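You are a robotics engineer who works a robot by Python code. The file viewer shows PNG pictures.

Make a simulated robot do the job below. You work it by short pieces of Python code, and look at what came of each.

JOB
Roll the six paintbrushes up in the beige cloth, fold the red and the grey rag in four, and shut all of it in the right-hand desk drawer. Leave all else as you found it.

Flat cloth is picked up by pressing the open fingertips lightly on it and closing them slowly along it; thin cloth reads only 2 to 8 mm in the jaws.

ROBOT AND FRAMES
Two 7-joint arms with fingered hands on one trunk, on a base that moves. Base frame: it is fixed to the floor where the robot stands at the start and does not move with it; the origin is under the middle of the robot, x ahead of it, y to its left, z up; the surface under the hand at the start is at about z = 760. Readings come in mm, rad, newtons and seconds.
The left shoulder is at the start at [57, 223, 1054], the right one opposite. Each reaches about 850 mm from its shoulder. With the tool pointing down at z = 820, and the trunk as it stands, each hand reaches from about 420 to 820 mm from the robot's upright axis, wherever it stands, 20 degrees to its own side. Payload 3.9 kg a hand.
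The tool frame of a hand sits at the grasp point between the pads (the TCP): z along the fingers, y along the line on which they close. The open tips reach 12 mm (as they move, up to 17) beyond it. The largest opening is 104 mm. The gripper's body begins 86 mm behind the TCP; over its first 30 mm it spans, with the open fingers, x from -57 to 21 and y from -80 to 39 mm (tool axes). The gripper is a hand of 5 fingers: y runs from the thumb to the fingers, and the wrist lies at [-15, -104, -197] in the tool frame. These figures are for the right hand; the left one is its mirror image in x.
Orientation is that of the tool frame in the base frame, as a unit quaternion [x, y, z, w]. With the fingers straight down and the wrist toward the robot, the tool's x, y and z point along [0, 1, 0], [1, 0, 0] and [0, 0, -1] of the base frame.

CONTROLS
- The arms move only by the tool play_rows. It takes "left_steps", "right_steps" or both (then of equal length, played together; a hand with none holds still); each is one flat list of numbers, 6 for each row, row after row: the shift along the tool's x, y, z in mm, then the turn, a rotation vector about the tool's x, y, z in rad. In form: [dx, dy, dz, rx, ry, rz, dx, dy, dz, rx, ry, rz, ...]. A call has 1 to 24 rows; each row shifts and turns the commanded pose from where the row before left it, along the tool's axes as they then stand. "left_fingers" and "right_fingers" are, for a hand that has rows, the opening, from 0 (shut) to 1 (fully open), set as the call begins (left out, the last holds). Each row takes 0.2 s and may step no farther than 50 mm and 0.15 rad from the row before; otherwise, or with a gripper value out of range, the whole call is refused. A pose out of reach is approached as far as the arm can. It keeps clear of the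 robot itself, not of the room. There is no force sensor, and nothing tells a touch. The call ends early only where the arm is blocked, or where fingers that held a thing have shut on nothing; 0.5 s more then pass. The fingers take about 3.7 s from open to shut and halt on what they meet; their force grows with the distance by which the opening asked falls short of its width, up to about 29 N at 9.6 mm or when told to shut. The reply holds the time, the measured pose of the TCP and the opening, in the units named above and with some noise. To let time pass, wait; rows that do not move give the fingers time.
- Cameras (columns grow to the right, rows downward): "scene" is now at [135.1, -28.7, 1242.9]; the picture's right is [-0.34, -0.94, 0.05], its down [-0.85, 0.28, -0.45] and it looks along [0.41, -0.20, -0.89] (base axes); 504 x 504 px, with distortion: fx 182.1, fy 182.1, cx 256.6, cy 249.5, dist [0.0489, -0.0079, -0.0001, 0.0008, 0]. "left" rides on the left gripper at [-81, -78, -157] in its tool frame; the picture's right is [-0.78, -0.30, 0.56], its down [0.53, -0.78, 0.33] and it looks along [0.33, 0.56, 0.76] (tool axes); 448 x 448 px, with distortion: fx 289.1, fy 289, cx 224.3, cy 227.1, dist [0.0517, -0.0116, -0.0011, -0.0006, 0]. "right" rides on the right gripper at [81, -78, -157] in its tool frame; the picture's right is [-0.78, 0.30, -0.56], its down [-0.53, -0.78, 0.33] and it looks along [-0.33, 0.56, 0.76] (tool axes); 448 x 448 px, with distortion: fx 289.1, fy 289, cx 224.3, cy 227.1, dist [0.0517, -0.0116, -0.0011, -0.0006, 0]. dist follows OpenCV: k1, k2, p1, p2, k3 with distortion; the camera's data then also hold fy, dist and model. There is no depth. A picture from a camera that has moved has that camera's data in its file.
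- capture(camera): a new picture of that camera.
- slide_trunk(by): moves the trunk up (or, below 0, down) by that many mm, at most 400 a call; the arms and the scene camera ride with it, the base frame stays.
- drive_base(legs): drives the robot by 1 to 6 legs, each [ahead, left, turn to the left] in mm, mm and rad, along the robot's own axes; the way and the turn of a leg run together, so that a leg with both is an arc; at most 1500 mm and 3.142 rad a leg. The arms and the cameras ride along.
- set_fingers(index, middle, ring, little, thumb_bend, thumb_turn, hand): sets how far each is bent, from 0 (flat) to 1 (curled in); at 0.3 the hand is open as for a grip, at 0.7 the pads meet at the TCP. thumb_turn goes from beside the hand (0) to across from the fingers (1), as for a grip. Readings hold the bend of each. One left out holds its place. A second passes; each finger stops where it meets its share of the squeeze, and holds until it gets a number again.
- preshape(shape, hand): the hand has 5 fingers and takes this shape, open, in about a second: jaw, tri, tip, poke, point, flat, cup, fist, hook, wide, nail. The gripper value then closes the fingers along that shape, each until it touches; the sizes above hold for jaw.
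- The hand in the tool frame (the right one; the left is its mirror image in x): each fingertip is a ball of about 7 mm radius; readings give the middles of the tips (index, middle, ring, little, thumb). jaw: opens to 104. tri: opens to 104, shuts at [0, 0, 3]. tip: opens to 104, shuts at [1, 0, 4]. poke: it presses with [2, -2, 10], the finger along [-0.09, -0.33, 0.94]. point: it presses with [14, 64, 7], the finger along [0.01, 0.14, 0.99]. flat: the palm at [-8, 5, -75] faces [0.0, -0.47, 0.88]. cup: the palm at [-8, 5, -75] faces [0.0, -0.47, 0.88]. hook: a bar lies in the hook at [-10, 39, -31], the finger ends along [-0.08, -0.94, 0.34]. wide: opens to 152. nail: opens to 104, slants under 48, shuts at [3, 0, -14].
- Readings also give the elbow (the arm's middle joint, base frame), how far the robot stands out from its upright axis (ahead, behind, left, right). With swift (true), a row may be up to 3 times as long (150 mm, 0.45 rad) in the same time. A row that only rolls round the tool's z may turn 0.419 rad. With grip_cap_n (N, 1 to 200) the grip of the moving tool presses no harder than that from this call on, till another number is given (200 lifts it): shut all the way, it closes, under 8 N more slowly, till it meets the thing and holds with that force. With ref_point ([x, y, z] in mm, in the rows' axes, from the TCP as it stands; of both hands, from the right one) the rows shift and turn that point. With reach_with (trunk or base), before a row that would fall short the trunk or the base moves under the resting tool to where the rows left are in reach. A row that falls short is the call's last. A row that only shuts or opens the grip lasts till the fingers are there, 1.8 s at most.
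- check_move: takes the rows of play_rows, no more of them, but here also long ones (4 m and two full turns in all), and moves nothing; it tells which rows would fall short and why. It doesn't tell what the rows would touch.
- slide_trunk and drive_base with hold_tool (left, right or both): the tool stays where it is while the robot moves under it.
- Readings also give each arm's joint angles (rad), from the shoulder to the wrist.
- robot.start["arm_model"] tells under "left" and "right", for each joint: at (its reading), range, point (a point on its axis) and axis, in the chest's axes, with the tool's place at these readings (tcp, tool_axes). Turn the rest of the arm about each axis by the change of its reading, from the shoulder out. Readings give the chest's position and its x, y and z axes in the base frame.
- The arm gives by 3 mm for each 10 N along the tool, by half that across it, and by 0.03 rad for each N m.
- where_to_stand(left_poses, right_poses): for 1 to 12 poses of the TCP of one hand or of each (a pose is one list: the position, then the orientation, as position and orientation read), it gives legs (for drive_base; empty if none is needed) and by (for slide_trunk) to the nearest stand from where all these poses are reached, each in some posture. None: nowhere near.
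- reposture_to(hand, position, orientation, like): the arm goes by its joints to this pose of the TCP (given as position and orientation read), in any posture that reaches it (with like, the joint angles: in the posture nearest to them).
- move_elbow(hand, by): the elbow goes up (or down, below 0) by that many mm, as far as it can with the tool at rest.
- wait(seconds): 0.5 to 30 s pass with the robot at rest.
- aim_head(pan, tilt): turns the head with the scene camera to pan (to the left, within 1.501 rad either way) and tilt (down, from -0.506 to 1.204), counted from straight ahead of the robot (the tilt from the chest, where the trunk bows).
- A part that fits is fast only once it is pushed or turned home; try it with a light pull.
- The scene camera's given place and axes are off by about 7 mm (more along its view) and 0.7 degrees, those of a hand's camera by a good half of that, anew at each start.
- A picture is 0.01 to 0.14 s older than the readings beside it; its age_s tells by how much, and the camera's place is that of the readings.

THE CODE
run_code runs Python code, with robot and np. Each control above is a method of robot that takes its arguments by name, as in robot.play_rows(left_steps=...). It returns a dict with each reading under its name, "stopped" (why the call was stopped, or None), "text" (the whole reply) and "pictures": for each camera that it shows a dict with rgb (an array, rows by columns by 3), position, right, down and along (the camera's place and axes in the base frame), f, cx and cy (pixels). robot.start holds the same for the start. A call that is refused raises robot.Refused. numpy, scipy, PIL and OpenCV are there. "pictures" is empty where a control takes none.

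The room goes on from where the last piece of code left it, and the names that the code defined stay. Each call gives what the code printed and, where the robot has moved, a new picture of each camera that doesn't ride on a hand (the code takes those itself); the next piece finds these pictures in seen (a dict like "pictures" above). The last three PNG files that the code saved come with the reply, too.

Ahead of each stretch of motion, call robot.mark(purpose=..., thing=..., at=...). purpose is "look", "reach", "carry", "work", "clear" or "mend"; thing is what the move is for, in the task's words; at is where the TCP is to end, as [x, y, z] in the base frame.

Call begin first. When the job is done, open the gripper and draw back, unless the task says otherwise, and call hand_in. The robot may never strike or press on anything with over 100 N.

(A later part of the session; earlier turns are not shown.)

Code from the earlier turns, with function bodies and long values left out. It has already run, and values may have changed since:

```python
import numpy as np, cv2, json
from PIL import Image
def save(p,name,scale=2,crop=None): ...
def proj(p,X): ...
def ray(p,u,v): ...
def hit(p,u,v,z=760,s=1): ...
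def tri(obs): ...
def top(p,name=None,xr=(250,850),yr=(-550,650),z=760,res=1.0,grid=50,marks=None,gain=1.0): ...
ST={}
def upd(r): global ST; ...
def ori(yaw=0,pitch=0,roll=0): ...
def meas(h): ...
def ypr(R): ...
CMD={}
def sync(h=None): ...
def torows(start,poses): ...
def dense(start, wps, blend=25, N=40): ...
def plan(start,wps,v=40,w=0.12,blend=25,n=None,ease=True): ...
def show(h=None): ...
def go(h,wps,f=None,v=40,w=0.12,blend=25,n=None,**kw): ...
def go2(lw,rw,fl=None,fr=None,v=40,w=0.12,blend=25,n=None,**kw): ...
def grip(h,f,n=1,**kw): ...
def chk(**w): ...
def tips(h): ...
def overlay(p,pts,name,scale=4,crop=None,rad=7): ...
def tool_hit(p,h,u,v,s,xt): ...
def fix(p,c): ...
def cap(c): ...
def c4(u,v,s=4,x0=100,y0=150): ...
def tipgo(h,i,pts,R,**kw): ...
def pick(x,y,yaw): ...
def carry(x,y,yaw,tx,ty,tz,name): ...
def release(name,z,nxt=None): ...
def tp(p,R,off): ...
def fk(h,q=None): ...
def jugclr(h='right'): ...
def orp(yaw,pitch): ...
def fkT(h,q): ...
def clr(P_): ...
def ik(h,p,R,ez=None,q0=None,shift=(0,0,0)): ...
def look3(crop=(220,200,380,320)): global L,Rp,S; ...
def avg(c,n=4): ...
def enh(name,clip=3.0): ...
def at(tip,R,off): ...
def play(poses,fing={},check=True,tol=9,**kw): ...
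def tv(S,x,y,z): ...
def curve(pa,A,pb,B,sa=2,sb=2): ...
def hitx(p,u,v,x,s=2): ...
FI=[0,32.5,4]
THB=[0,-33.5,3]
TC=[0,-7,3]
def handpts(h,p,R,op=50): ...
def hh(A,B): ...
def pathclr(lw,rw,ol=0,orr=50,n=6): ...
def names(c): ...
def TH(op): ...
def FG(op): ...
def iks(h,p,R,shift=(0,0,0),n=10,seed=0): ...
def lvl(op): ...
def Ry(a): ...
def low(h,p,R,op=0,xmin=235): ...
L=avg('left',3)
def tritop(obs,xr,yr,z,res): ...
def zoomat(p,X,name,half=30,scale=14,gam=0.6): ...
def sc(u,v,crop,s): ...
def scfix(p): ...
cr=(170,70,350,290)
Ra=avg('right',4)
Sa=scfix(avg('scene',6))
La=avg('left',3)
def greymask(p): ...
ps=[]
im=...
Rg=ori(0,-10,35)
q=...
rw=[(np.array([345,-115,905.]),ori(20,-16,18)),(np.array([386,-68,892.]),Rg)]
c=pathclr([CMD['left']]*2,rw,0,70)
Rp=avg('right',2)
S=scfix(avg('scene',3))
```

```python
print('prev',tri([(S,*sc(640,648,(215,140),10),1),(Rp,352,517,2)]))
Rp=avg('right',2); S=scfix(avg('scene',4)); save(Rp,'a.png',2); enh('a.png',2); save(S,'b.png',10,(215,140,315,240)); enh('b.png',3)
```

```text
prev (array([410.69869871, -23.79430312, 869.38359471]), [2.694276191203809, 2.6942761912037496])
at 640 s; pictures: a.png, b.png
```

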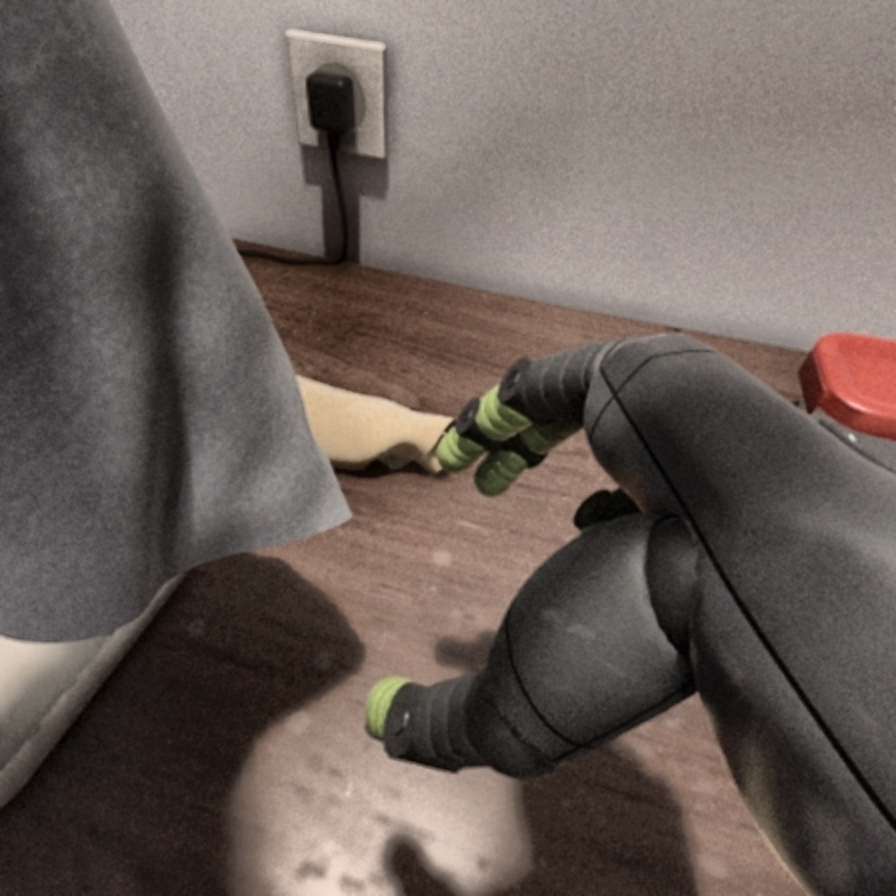

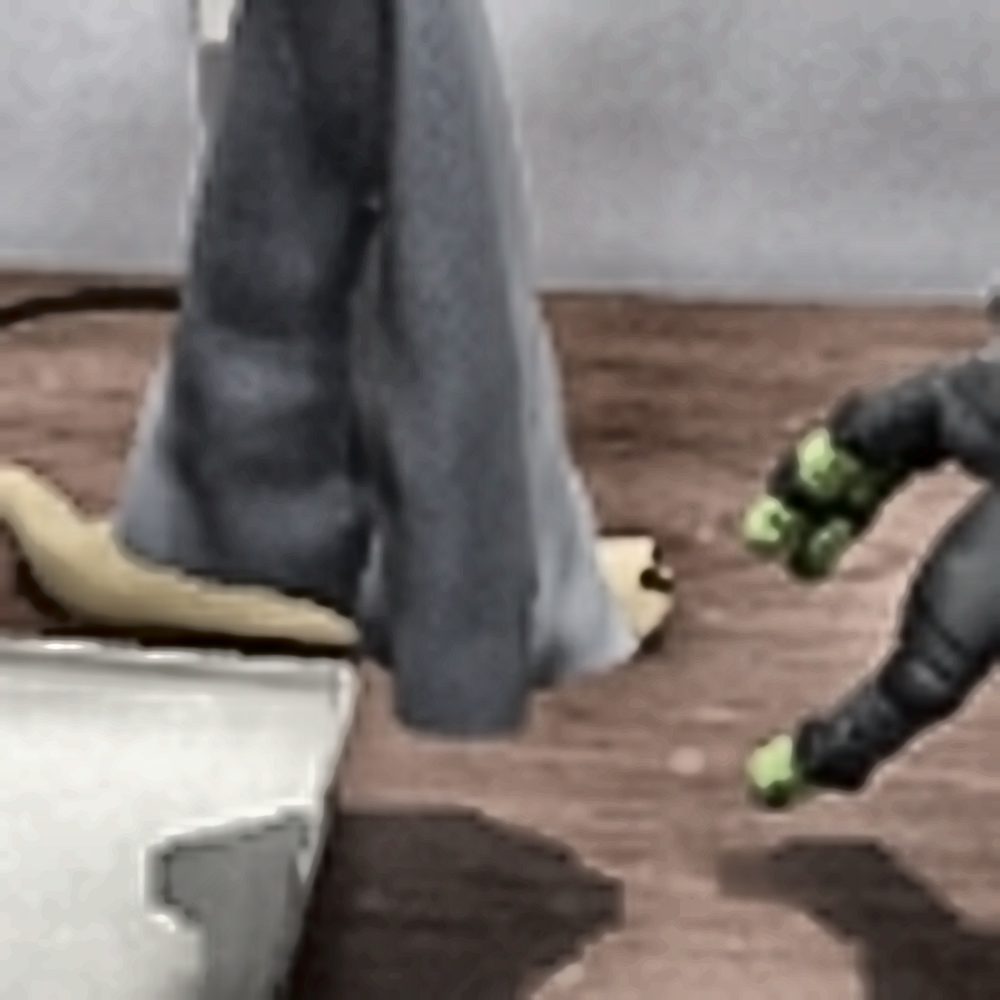

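```python
go('right',[(np.array([398,-45,891.]),Rg),(np.array([399,-4,888.]),Rg)],f=76/104,v=14,blend=10)
R1=cap('right')
r=grip('right',0,n=14,grip_cap_n=15)
show('right'); T=tips('right'); print(ST['right_fingertips'], np.linalg.norm(T[:2]-T[4],axis=1))
Rp=cap('right'); S=scfix(cap('scene')); save(R1,'c.png',1.5); save(Rp,'a.png',2); enh('a.png',2); save(S,'b.png',10,(215,140,315,240))
```

```text
right [398.7  -5.  888.9] [  0.1 -10.1  35. ] err [-0.3 -1.   0.9] open 0.0 elbow [147.0, -408.0, 1019.0] q [ 1.66  0.52 -1.54  1.75  0.73 -0.84  1.69]
[[9.5, -0.9, 2.4], [-12.0, 2.1, 4.6], [-25.0, -4.4, -65.1], [-36.4, -5.0, -69.8], [-1.7, -9.9, 4.1]] [14.54750838 15.85622906]
at 650 s; pictures: scene, c.png, a.png, b.png
```

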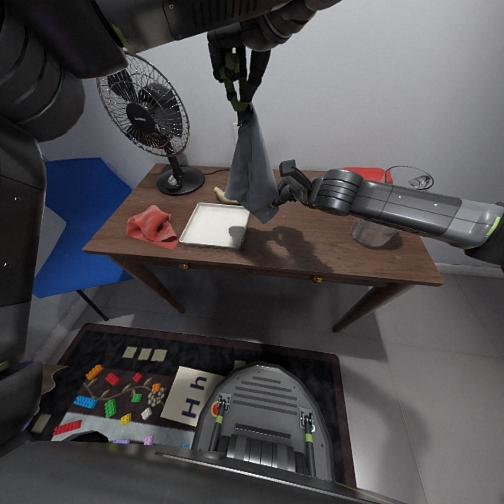

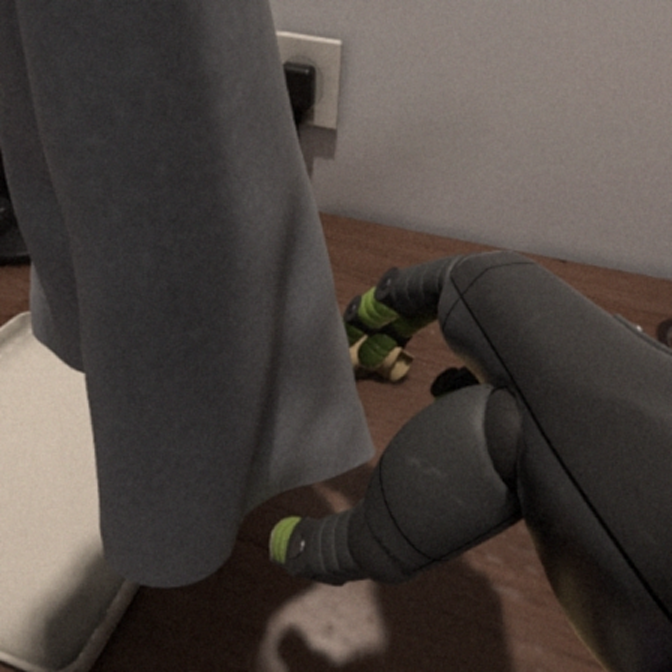

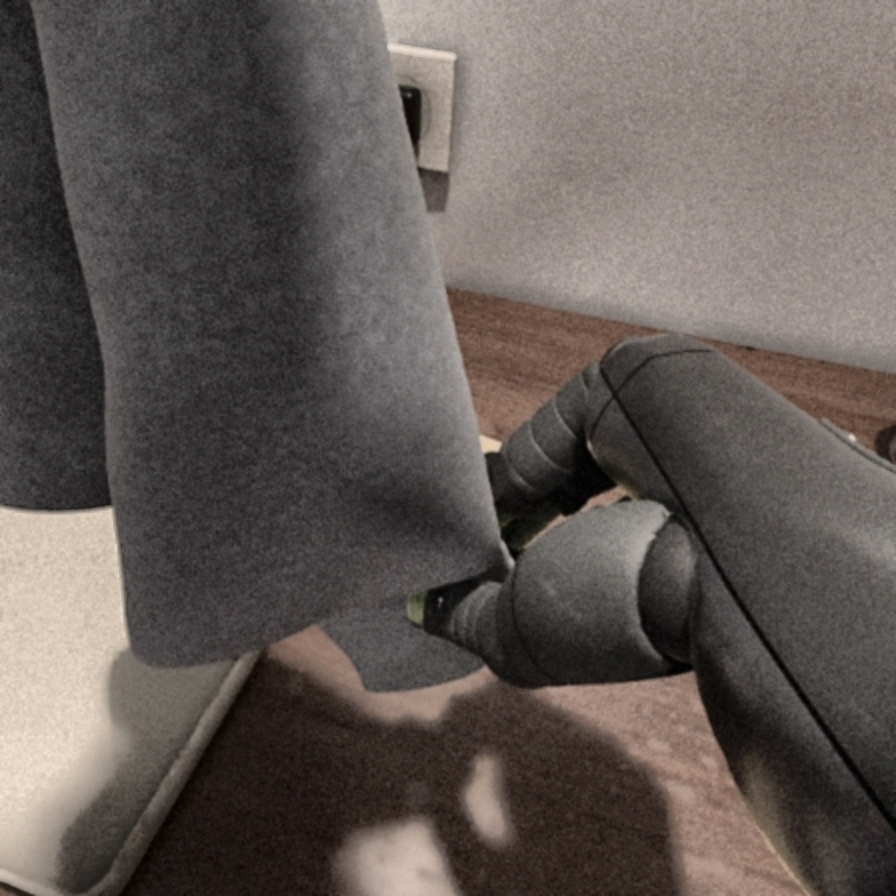

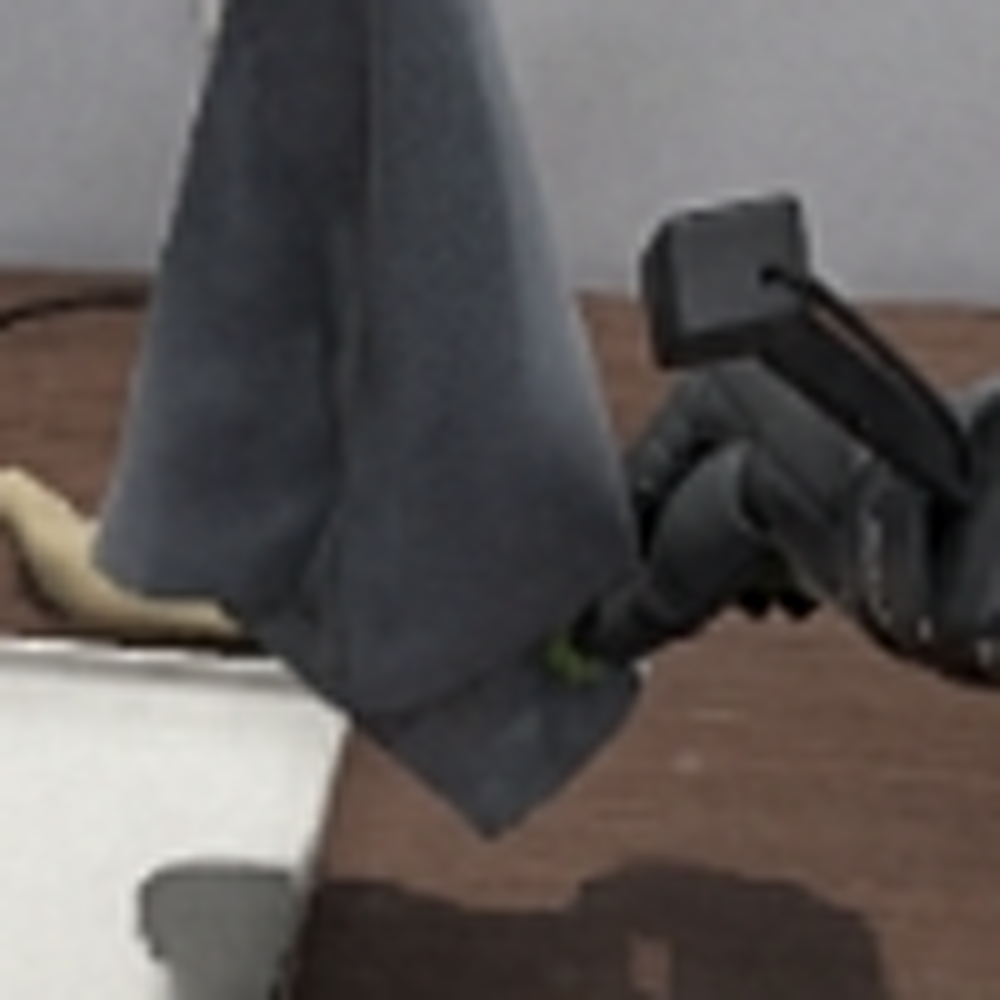

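```python
lw=[];rw=[]
for t in (0.33,0.66,1.0):
    ang=np.radians(72*(1-t)); c0=np.array([397-25*t,33-53*t,1002+5*t]); d=np.array([0,np.cos(ang),np.sin(ang)])*(122+2*t)
    lw.append((c0+d,ori(52-77*t,-20-5*t))); rw.append((c0-d,ori(3*t,-10-8*t,35-20*t)))
c=pathclr(lw,rw,0,0); print(c); assert min(c)>20
q=None
for p,R in rw:
    q,e,P_=ik('right',p,R,q0=q); print(p.round(),round(e,1),clr(P_))
robot.mark(purpose='work',thing='grey rag',at=rw[-1][0].round().tolist())
go2(lw,rw,v=16,w=0.1,blend=20)
show(); print(ST['left_fingertips'],ST['right_fingertips'])
cr=(190,110,370,290); look3(cr); enh('c.png',2)
```

```text
[100, 102, 106, 110, 102, 90, 83, 80, 84, 93, 98, 108, 121, 136, 154]
[389. -66. 912.] 0.0 109
[ 380. -114.  954.] 0.0 114
[ 372. -144. 1007.] 0.0 152
left [ 371.2  103.8 1007.5] [-25.  -25.1  -0.2] err [-0.8 -0.2  0.5] open 0.0 elbow [41.0, 441.0, 1123.0] q [ 2.17  0.96 -1.77  2.01  1.06 -0.76  0.93]
right [ 371.2 -143.8 1007.6] [  3.  -18.   15.2] err [-0.8  0.2  0.6] open 0.0 elbow [84.0, -488.0, 1107.0] q [ 2.01  0.82 -1.55  1.98  1.01 -1.09  1.34]
[[-9.5, -1.9, 1.7], [10.9, -2.4, 2.8], [25.1, -4.5, -66.5], [36.7, -6.6, -70.7], [2.5, -7.1, 2.9]] [[8.7, -0.2, 3.6], [-11.2, 1.1, 4.9], [-25.0, -4.4, -65.1], [-36.4, -5.0, -69.8], [-1.7, -9.9, 4.1]]
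at 655 s; pictures: scene, a.png, b.png, c.png
```

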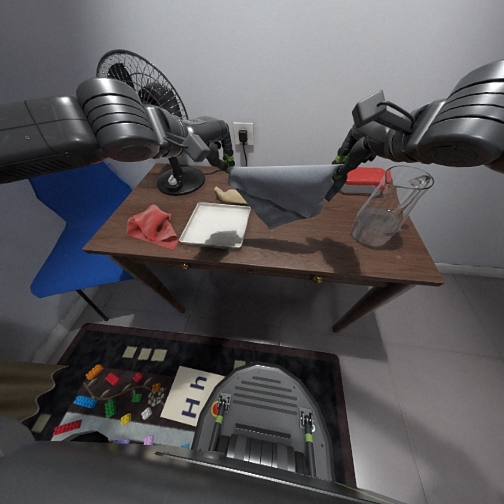

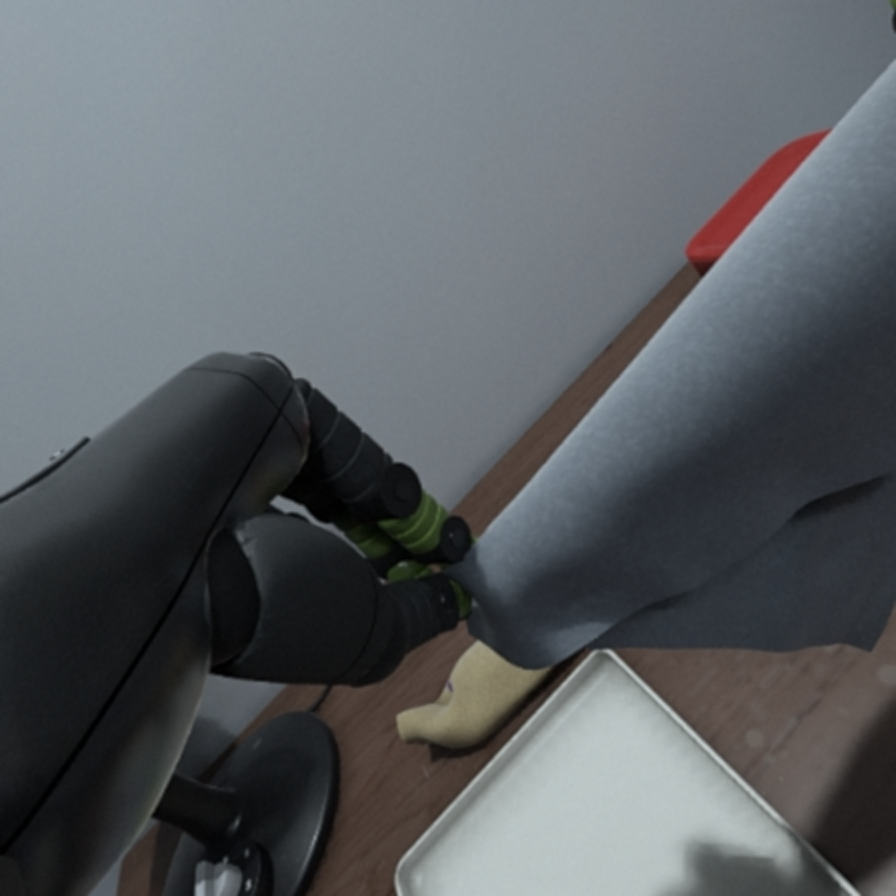

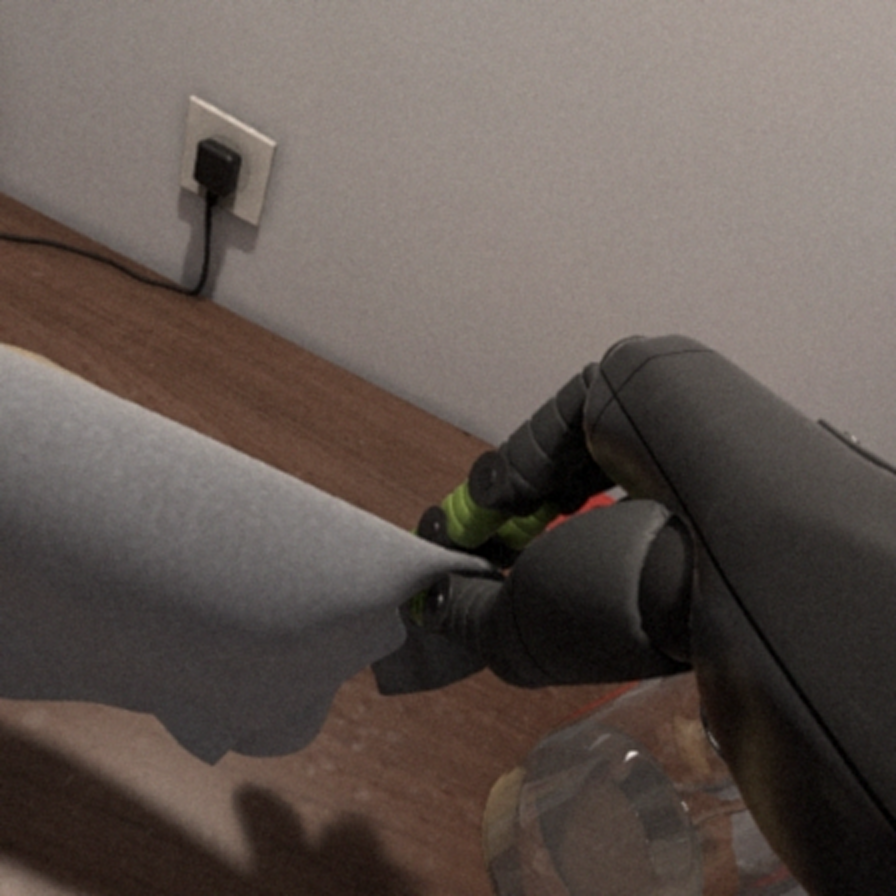

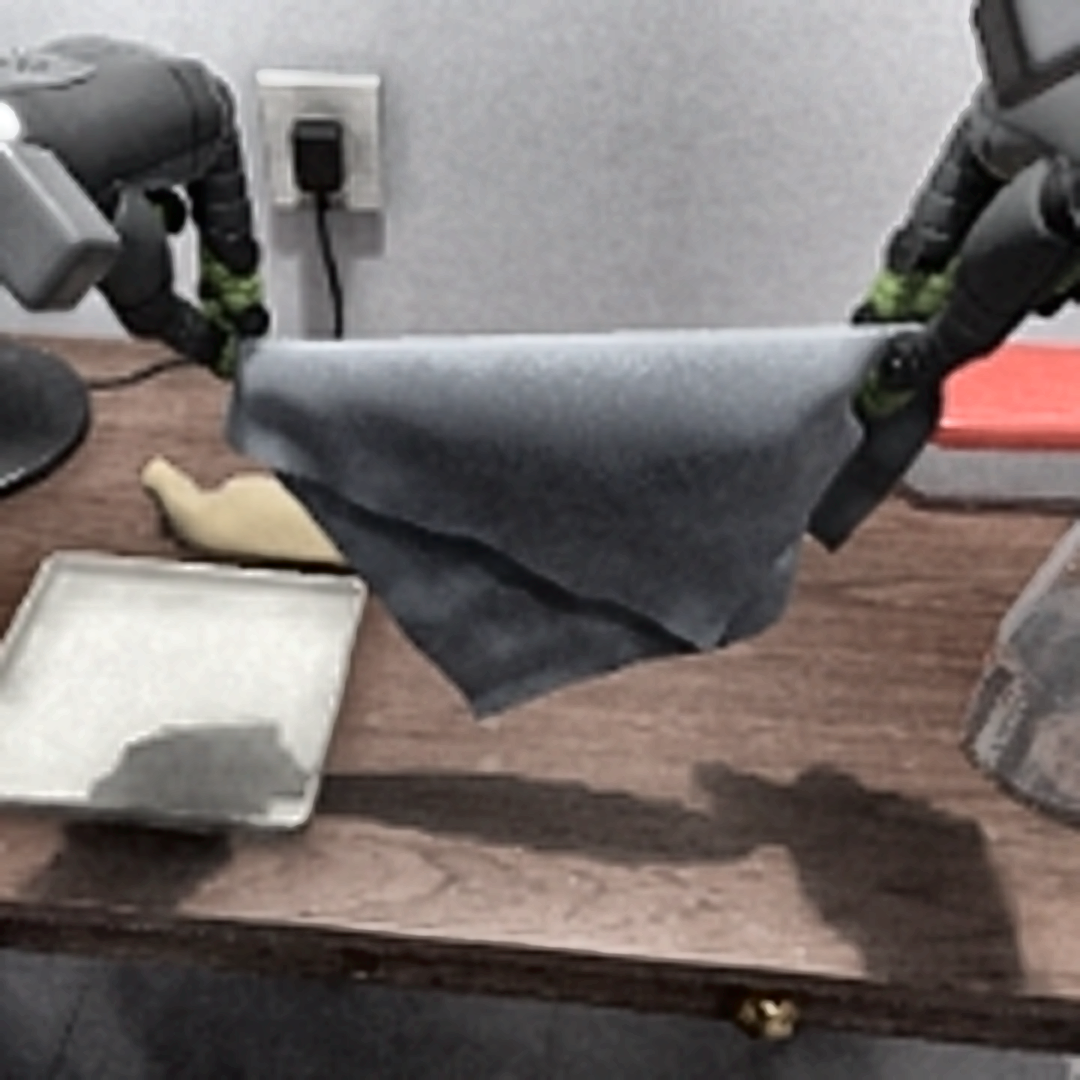

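```python
S=scfix(S)
Bp=tri([(S,*sc(478,718,cr,6),1),(L,872,652,2)]); print('B',Bp, np.linalg.norm(Bp[0]-tips('left')[4]))
print('C',tri([(S,*sc(712,650,cr,6),1),(Rp,213,765,2)]))
print('D',tri([(S,*sc(832,550,cr,6),1),(Rp,381,694,2)]))
print('A',tri([(S,*sc(228,440,cr,6),1),(L,530,668,2)]))
print(tips('left'))
lw=[];rw=[]
for x,z,pl,pr in [(290,975,-14,-10),(236,925,-8,-4),(234,895,-8,-4),(300,866,-12,-6),(360,822,-14,-6),(385,800,-14,-6)]:
    lw.append((np.array([x,88,z+2.]),ori(-25,pl))); rw.append((np.array([x,-160,z+0.]),ori(3,pr,12)))
print(pathclr(lw,rw,0,0))
for h,w in (('left',lw),('right',rw)):
    q=None
    for p,R in w:
        q,e,P_=ik(h,p,R,q0=q); print(h,p,round(e,1),clr(P_),q.round(2))
chk(left=lw,right=rw)
```

```text
B (array([369.19884256,  -2.86443097, 794.52194916]), [0.13396554616241538, 0.13396554616228848]) 235.29996334252448
C (array([ 335.08429284, -106.1221892 ,  891.71938453]), [1.4849521216895714, 1.4849521216895611])
D (array([ 374.60903339, -153.33374089,  919.18624715]), [0.8651317324357386, 0.8651317324357634])
A (array([345.95753559, 105.99407878, 975.91918782]), [0.6108904884120865, 0.6108904884118705])
[[ 366.3   95.6 1005.2]
 [ 374.9  114.1 1003.9]
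 [ 352.7  140.4 1065.7]
 [ 354.3  152.5 1068.6]
 [ 367.5  108.3 1001.9]]
[150, 146, 142, 137, 133, 132, 130, 129, 128, 126, 126, 126, 126, 126, 126, 128, 129, 130, 131, 132, 133, 133, 134, 134, 135, 135, 135, 135, 135, 135]
left [290.  88. 977.] 0.0 429 [ 2.25  0.96 -1.78  2.21  1.2  -0.99  1.01]
left [236.  88. 927.] 0.0 433 [ 2.22  0.98 -1.82  2.38  1.15 -1.06  1.13]
left [234.  88. 897.] 0.0 429 [ 2.15  0.98 -1.86  2.4   1.03 -1.04  1.19]
left [300.  88. 868.] 0.0 404 [ 2.02  0.94 -1.89  2.22  0.85 -0.89  1.16]
left [360.  88. 824.] 0.0 385 [ 1.89  0.85 -1.91  2.    0.73 -0.74  1.15]
left [385.  88. 802.] 0.0 378 [ 1.84  0.81 -1.92  1.88  0.71 -0.68  1.14]
right [ 290. -160.  975.] 0.0 181 [ 2.06  0.92 -1.55  2.22  1.14 -1.25  1.41]
right [ 236. -160.  925.] 0.0 194 [ 2.01  0.96 -1.59  2.38  1.13 -1.29  1.52]
right [ 234. -160.  895.] 0.0 187 [ 1.94  0.97 -1.64  2.41  1.01 -1.27  1.57]
right [ 300. -160.  866.] 0.0 126 [ 1.86  0.91 -1.69  2.2   0.89 -1.13  1.49]
right [ 360. -160.  822.] 0.0 74 [ 1.77  0.82 -1.73  1.96  0.83 -0.98  1.41]
right [ 385. -160.  800.] 0.0 55 [ 1.73  0.78 -1.74  1.85  0.82 -0.91  1.39]
every row is in reach
left fingertips at the last pose, as now bent (base frame): [[380.0, 79.0, 799.0], [387.0, 97.0, 799.0], [377.0, 119.0, 865.0], [380.0, 131.0, 870.0], [380.0, 92.0, 798.0]]
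right fingertips at the last pose, as now bent (base frame): [[384.0, -151.0, 800.0], [387.0, -170.0, 794.0], [377.0, -199.0, 858.0], [376.0, -211.0, 861.0], [375.0, -162.0, 795.0]]
at 659 s; pictures: scene
```

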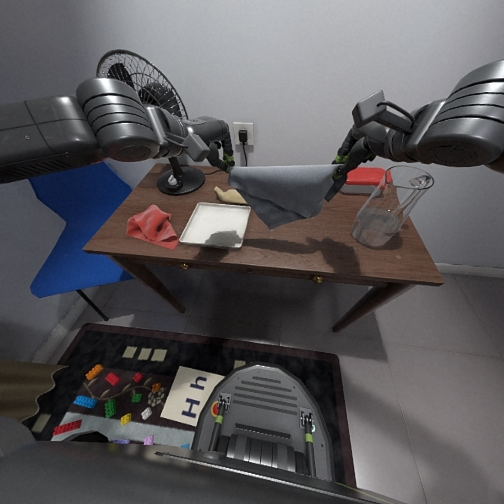

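```python
lw=[];rw=[]
for x,z,pl,pr in [(290,1005,-14,-10),(238,990,-8,-4),(236,940,-8,-4),(310,905,-12,-6),(375,850,-14,-6),(410,815,-14,-6)]:
    lw.append((np.array([x,100,z+2.]),ori(-25,pl))); rw.append((np.array([x,-147,z+0.]),ori(3,pr,10)))
q=None
for p,R in rw:
    q,e,P_=ik('right',p,R,q0=q); print(round(e,1),clr(P_),end='; ')
robot.mark(purpose='work',thing='grey rag',at=[410,-147,815])
go2(lw,rw,v=[22,18,16,16,14,10],w=0.1,blend=18)
show(); print(jugclr()); print(ST['left_fingertips'],ST['right_fingertips'])
cr=(210,190,350,300); look3(cr); enh('c.png',2)
```

```text
0.0 208; 0.0 231; 0.0 208; 0.0 138; 0.0 75; 0.0 52; left [409.3  99.1 817.4] [-25.2 -13.9   0. ] err [-0.7 -0.9  0.4] open 0.0 elbow [96.0, 404.0, 1062.0] q [ 1.84  0.79 -1.91  1.77  0.84 -0.61  1.  ]
right [ 409.9 -146.5  815.9] [ 3.1 -6.  10.1] err [-0.1  0.5  0.9] open 0.0 elbow [121.0, -452.0, 1039.0] q [ 1.74  0.68 -1.72  1.73  0.87 -0.94  1.32]
(49, array([ 345., -182.,  924.]))
[[-9.5, -1.9, 1.7], [10.9, -2.4, 2.8], [25.1, -4.5, -66.5], [36.7, -6.6, -70.7], [2.5, -7.1, 2.9]] [[9.6, 0.4, 3.5], [-11.2, 1.1, 4.9], [-25.0, -4.4, -65.1], [-36.4, -5.0, -69.8], [-1.7, -9.7, 3.9]]
at 667 s; pictures: scene, a.png, b.png, c.png
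```

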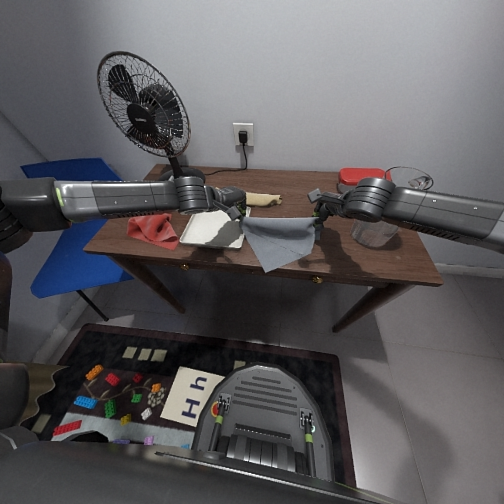

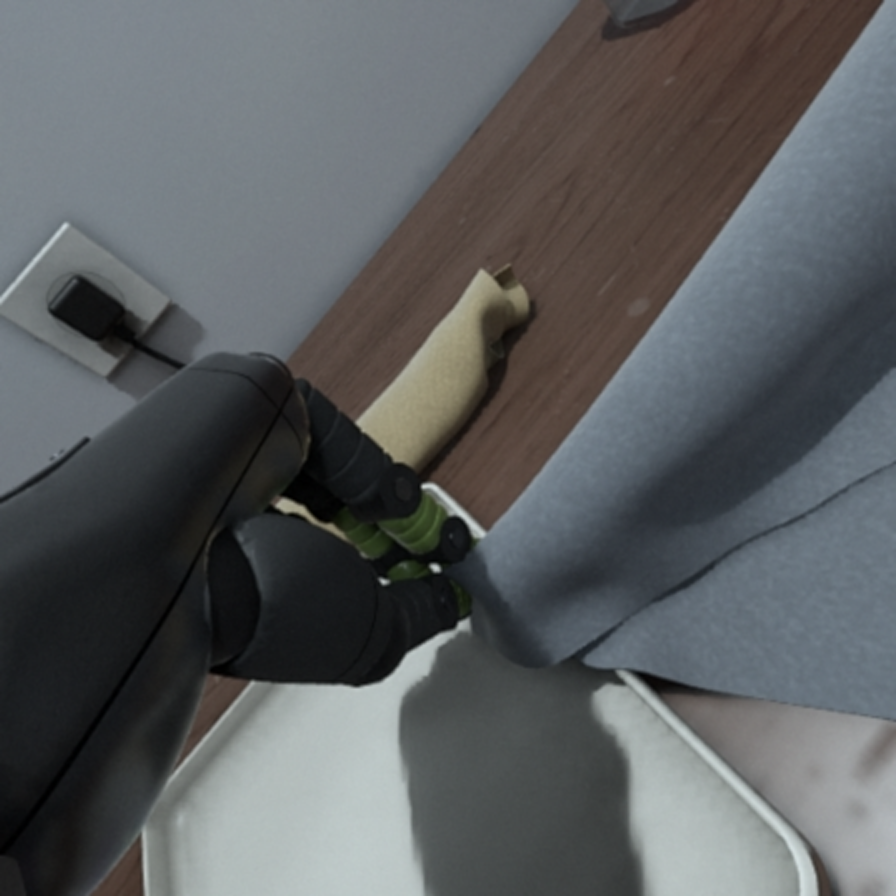

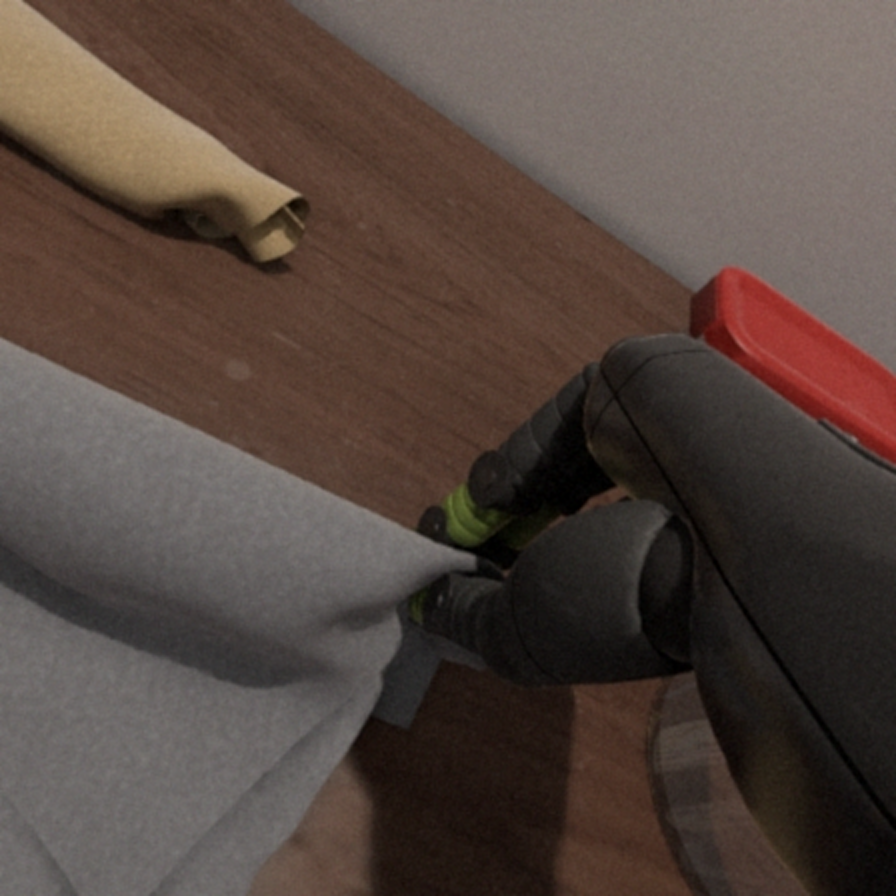

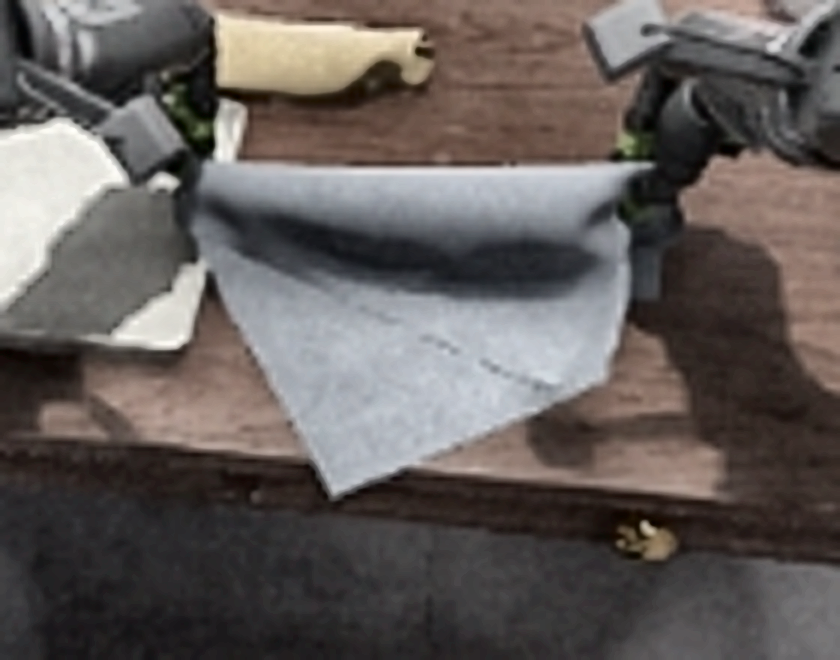

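```python
Sa=scfix(avg('scene',6))
top(Sa,'a.png',(190,460),(-220,140),z=761,res=0.4,grid=25)
for z in (761,755,750): print(hit(Sa,*sc(333,497,cr,6),z))
print(hit(Sa,*sc(250,457,cr,6),760),hit(Sa,*sc(600,490,cr,6),760))
print(TC,THB,FI)
```

```text
[226.80687943  -5.87646686 761.        ]
[230.10826379  -5.63365144 755.        ]
[232.85941742  -5.43130525 750.        ]
[244.73078957  39.11441185 760.        ] [ 249.45937798 -136.7380134   760.        ]
[0, -7, 3] [0, -33.5, 3] [0, 32.5, 4]
at 672 s; pictures: a.png
```

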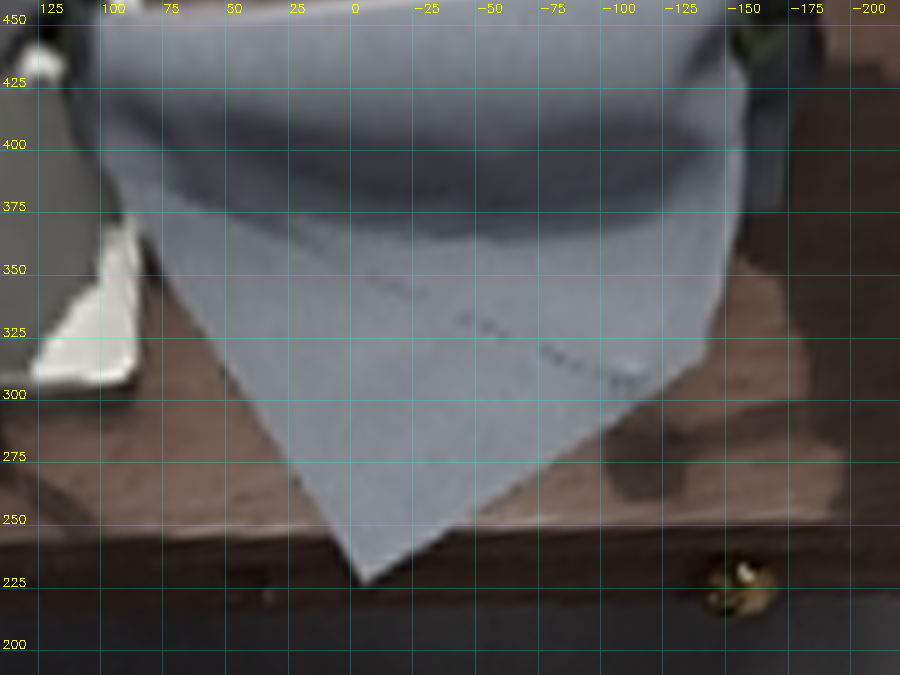

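```python
robot.mark(purpose='clear',thing='grey rag',at=[400,-175,815])
go('right',[(np.array([408,-147,800.]),ori(3,-6,10))],v=8)
go('right',[(np.array([407,-149,800.]),ori(3,-6,10))],f=46/104,n=4)
RB=ori(15,-50)
pre=at([222,-10,738],RB,TH(50))
rw=[(np.array([395,-178,812.]),ori(3,-8,8)),(np.array([350,-165,850.]),ori(5,-18,4)),(np.array([240,-90,830.]),ori(12,-42)),(pre[0]+np.array([-8,-10,22]),RB),pre]
c=pathclr([CMD['left']]*len(rw),rw,0,50); print(c); assert min(c)>20
q=None
for p,R in rw:
    q,e,P_=ik('right',p,R,q0=q); print(p.round(),round(e,1),clr(P_),low('right',p,R,50,243))
chk(right=rw)
look3(cr)
```

```text
[132, 136, 140, 145, 149, 145, 141, 139, 138, 139, 138, 144, 156, 147, 137, 129, 121, 116, 112, 110, 112, 114, 116, 118, 120]
[ 395. -178.  812.] 0.0 46 797.6
[ 350. -165.  850.] 0.0 111 830.3
[240. -90. 830.] 0.0 206 842.2
[232. -15. 786.] 0.0 178 802.0
[240.  -5. 764.] 0.0 179 780.0
every row is in reach
right fingertips at the last pose, as now bent (base frame): [[259.0, 9.0, 786.0], [264.0, -8.0, 786.0], [200.0, -42.0, 796.0], [198.0, -55.0, 799.0], [223.0, -10.0, 739.0]]
at 675 s; pictures: scene, a.png, b.png, c.png
```

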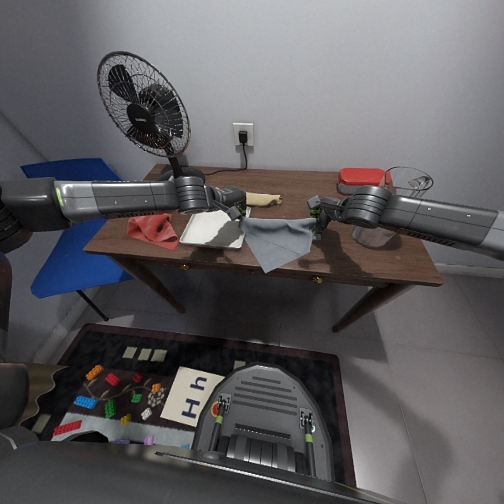

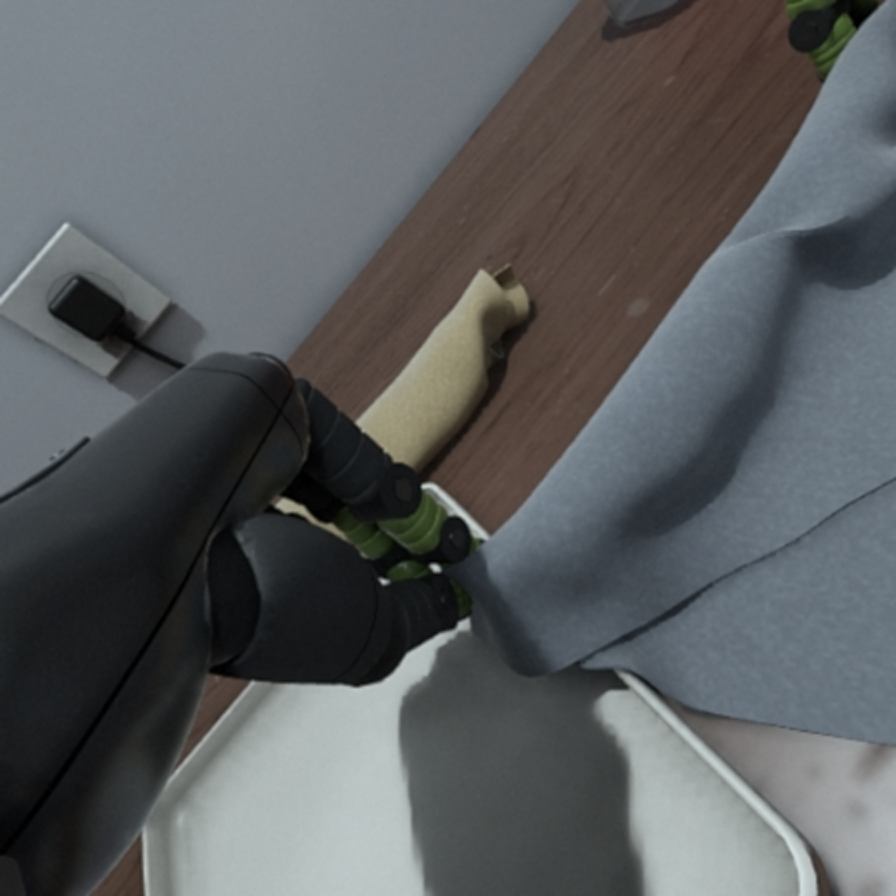

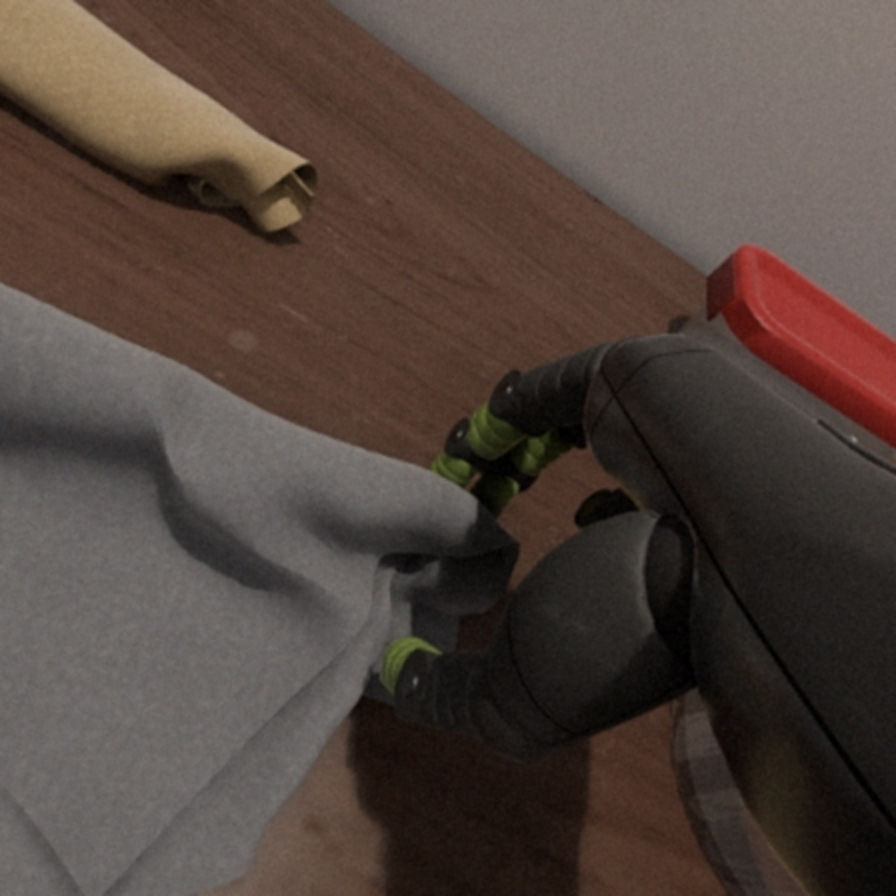

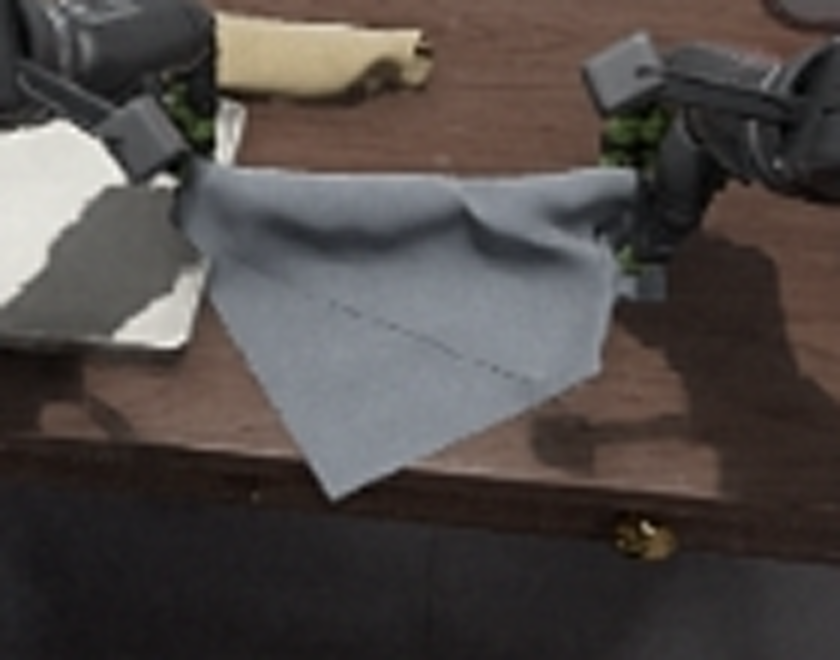

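```python
rw=[(np.array([406,-176,815.]),ori(3,-8,8)),(np.array([385,-172,850.]),ori(5,-14,4)),(np.array([250,-90,835.]),ori(12,-42)),(pre[0]+np.array([-10,-10,24]),RB),(pre[0]+np.array([-3,0,0]),RB)]
robot.mark(purpose='reach',thing='grey rag',at=[246,-6,762])
go('right',rw,f=50/104,v=[10,16,35,25,10],w=0.12,blend=15)
show('right'); print(tips('right'))
Ra=avg('right',3); Sa=scfix(avg('scene',3)); save(Ra,'a.png',2); top(Ra,'b.png',(200,300),(-70,50),z=761,res=0.15,grid=10); save(Sa,'c.png',6,cr)
```

```text
right [236.6  -4.4 765.4] [ 14.8 -49.9   0.2] err [-0.   0.9  1. ] open 49.1 elbow [133.0, -347.0, 894.0] q [ 1.28  0.32 -2.04  2.1  -0.63 -1.71  1.83]
[[257.5  10.5 787.7]
 [261.8  -5.9 786.2]
 [197.5 -40.7 795.8]
 [195.1 -54.2 798.4]
 [218.9  -9.  738. ]]
at 679 s; pictures: scene, a.png, b.png, c.png
```

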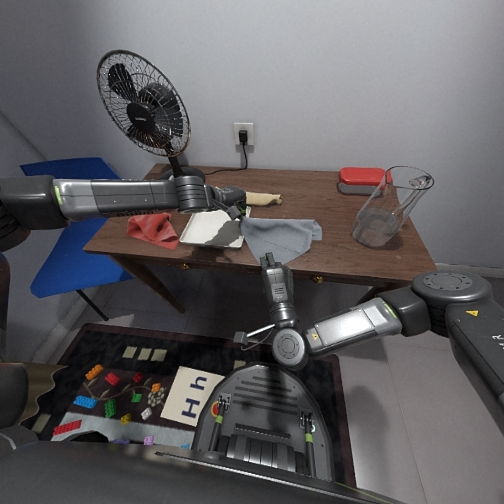

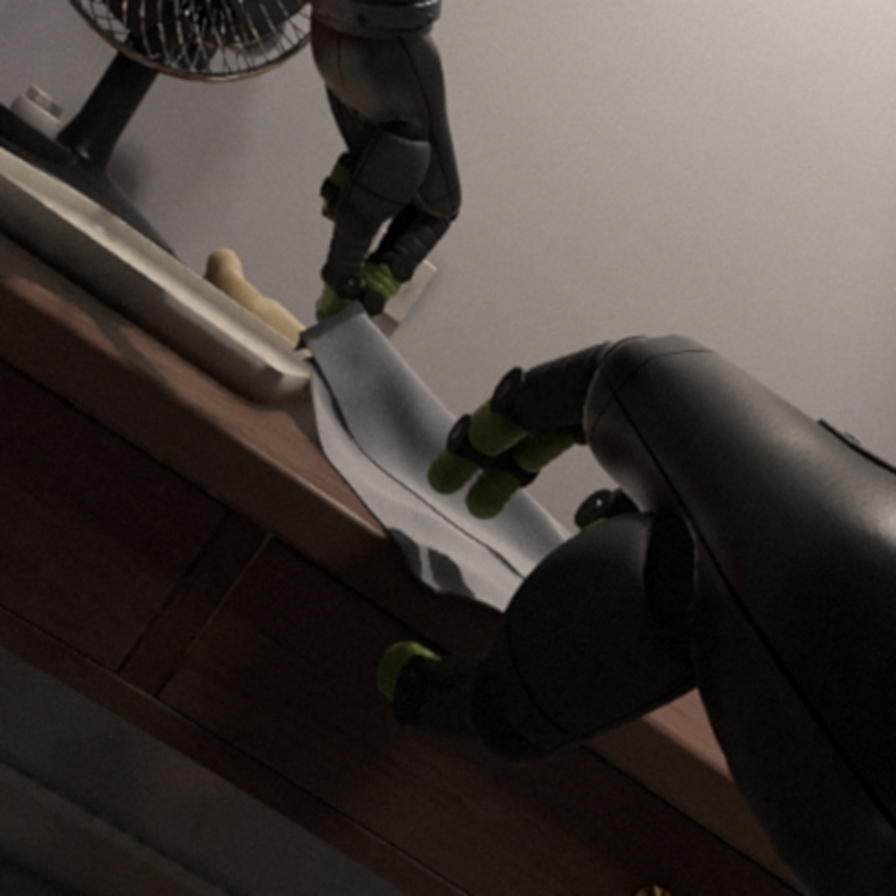

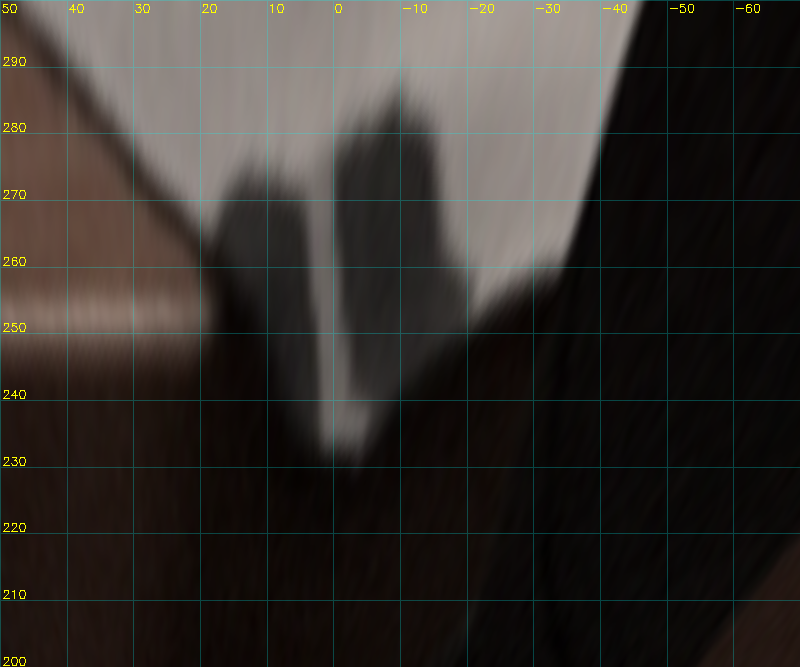

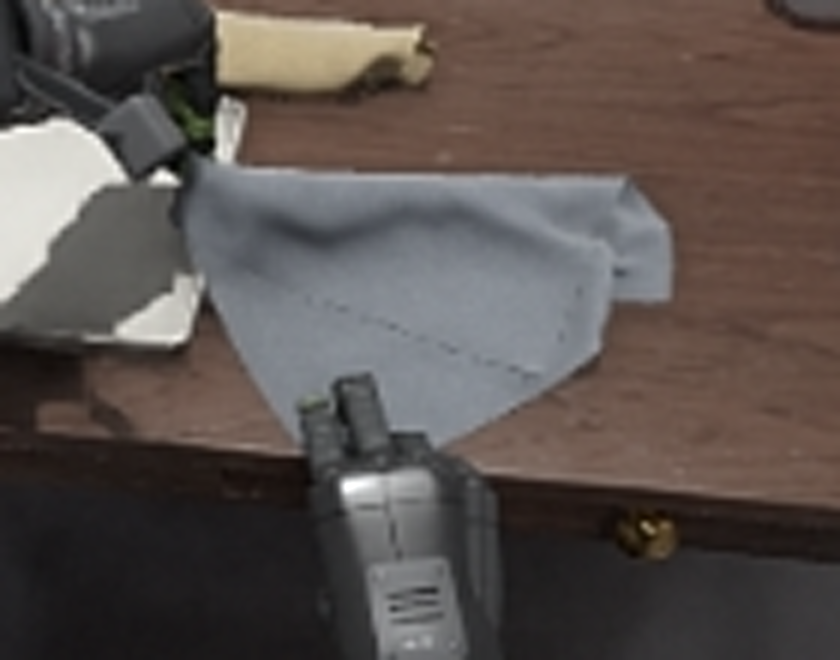

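```python
def edgegrasp(h,y,R,xt=240,op=50,cap_=15,z0=738,zf=762,dx=1.5):
    go(h,[at([xt,y,z0+4],R,TH(op)),at([xt,y,753],R,TH(op))],v=7,blend=5)
    p0=CMD[h][0]; p1=at([xt+dx,y,zf],R,TC)[0]
    n=max(4,int(round(op/50*8)))
    rows=[(p0+(p1-p0)*min(1,(i+1)/n),R) for i in range(n+3)]
    play({h:rows},{h:0},grip_cap_n=cap_)
    T=tips(h); show(h); print(T.round(1), np.linalg.norm(T[:2]-T[4],axis=1))
edgegrasp('right',-3.5,RB)
Ra=avg('right',2); save(Ra,'a.png',5,(140,200,320,360)); enh('a.png',2)
```

```text
right [244.1  -3.  770.5] [ 14.7 -49.9   0.3] err [ 0.5 -0.1  1.2] open 0.0 elbow [136.0, -347.0, 900.0] q [ 1.3   0.32 -2.04  2.1  -0.6  -1.7   1.83]
[[245.3   3.7 768.5]
 [251.4  -6.8 769.2]
 [201.4 -40.  803.8]
 [200.6 -51.8 806.2]
 [240.6  -2.7 759.8]] [11.77879451 14.89328708]
at 684 s; pictures: scene, a.png
```

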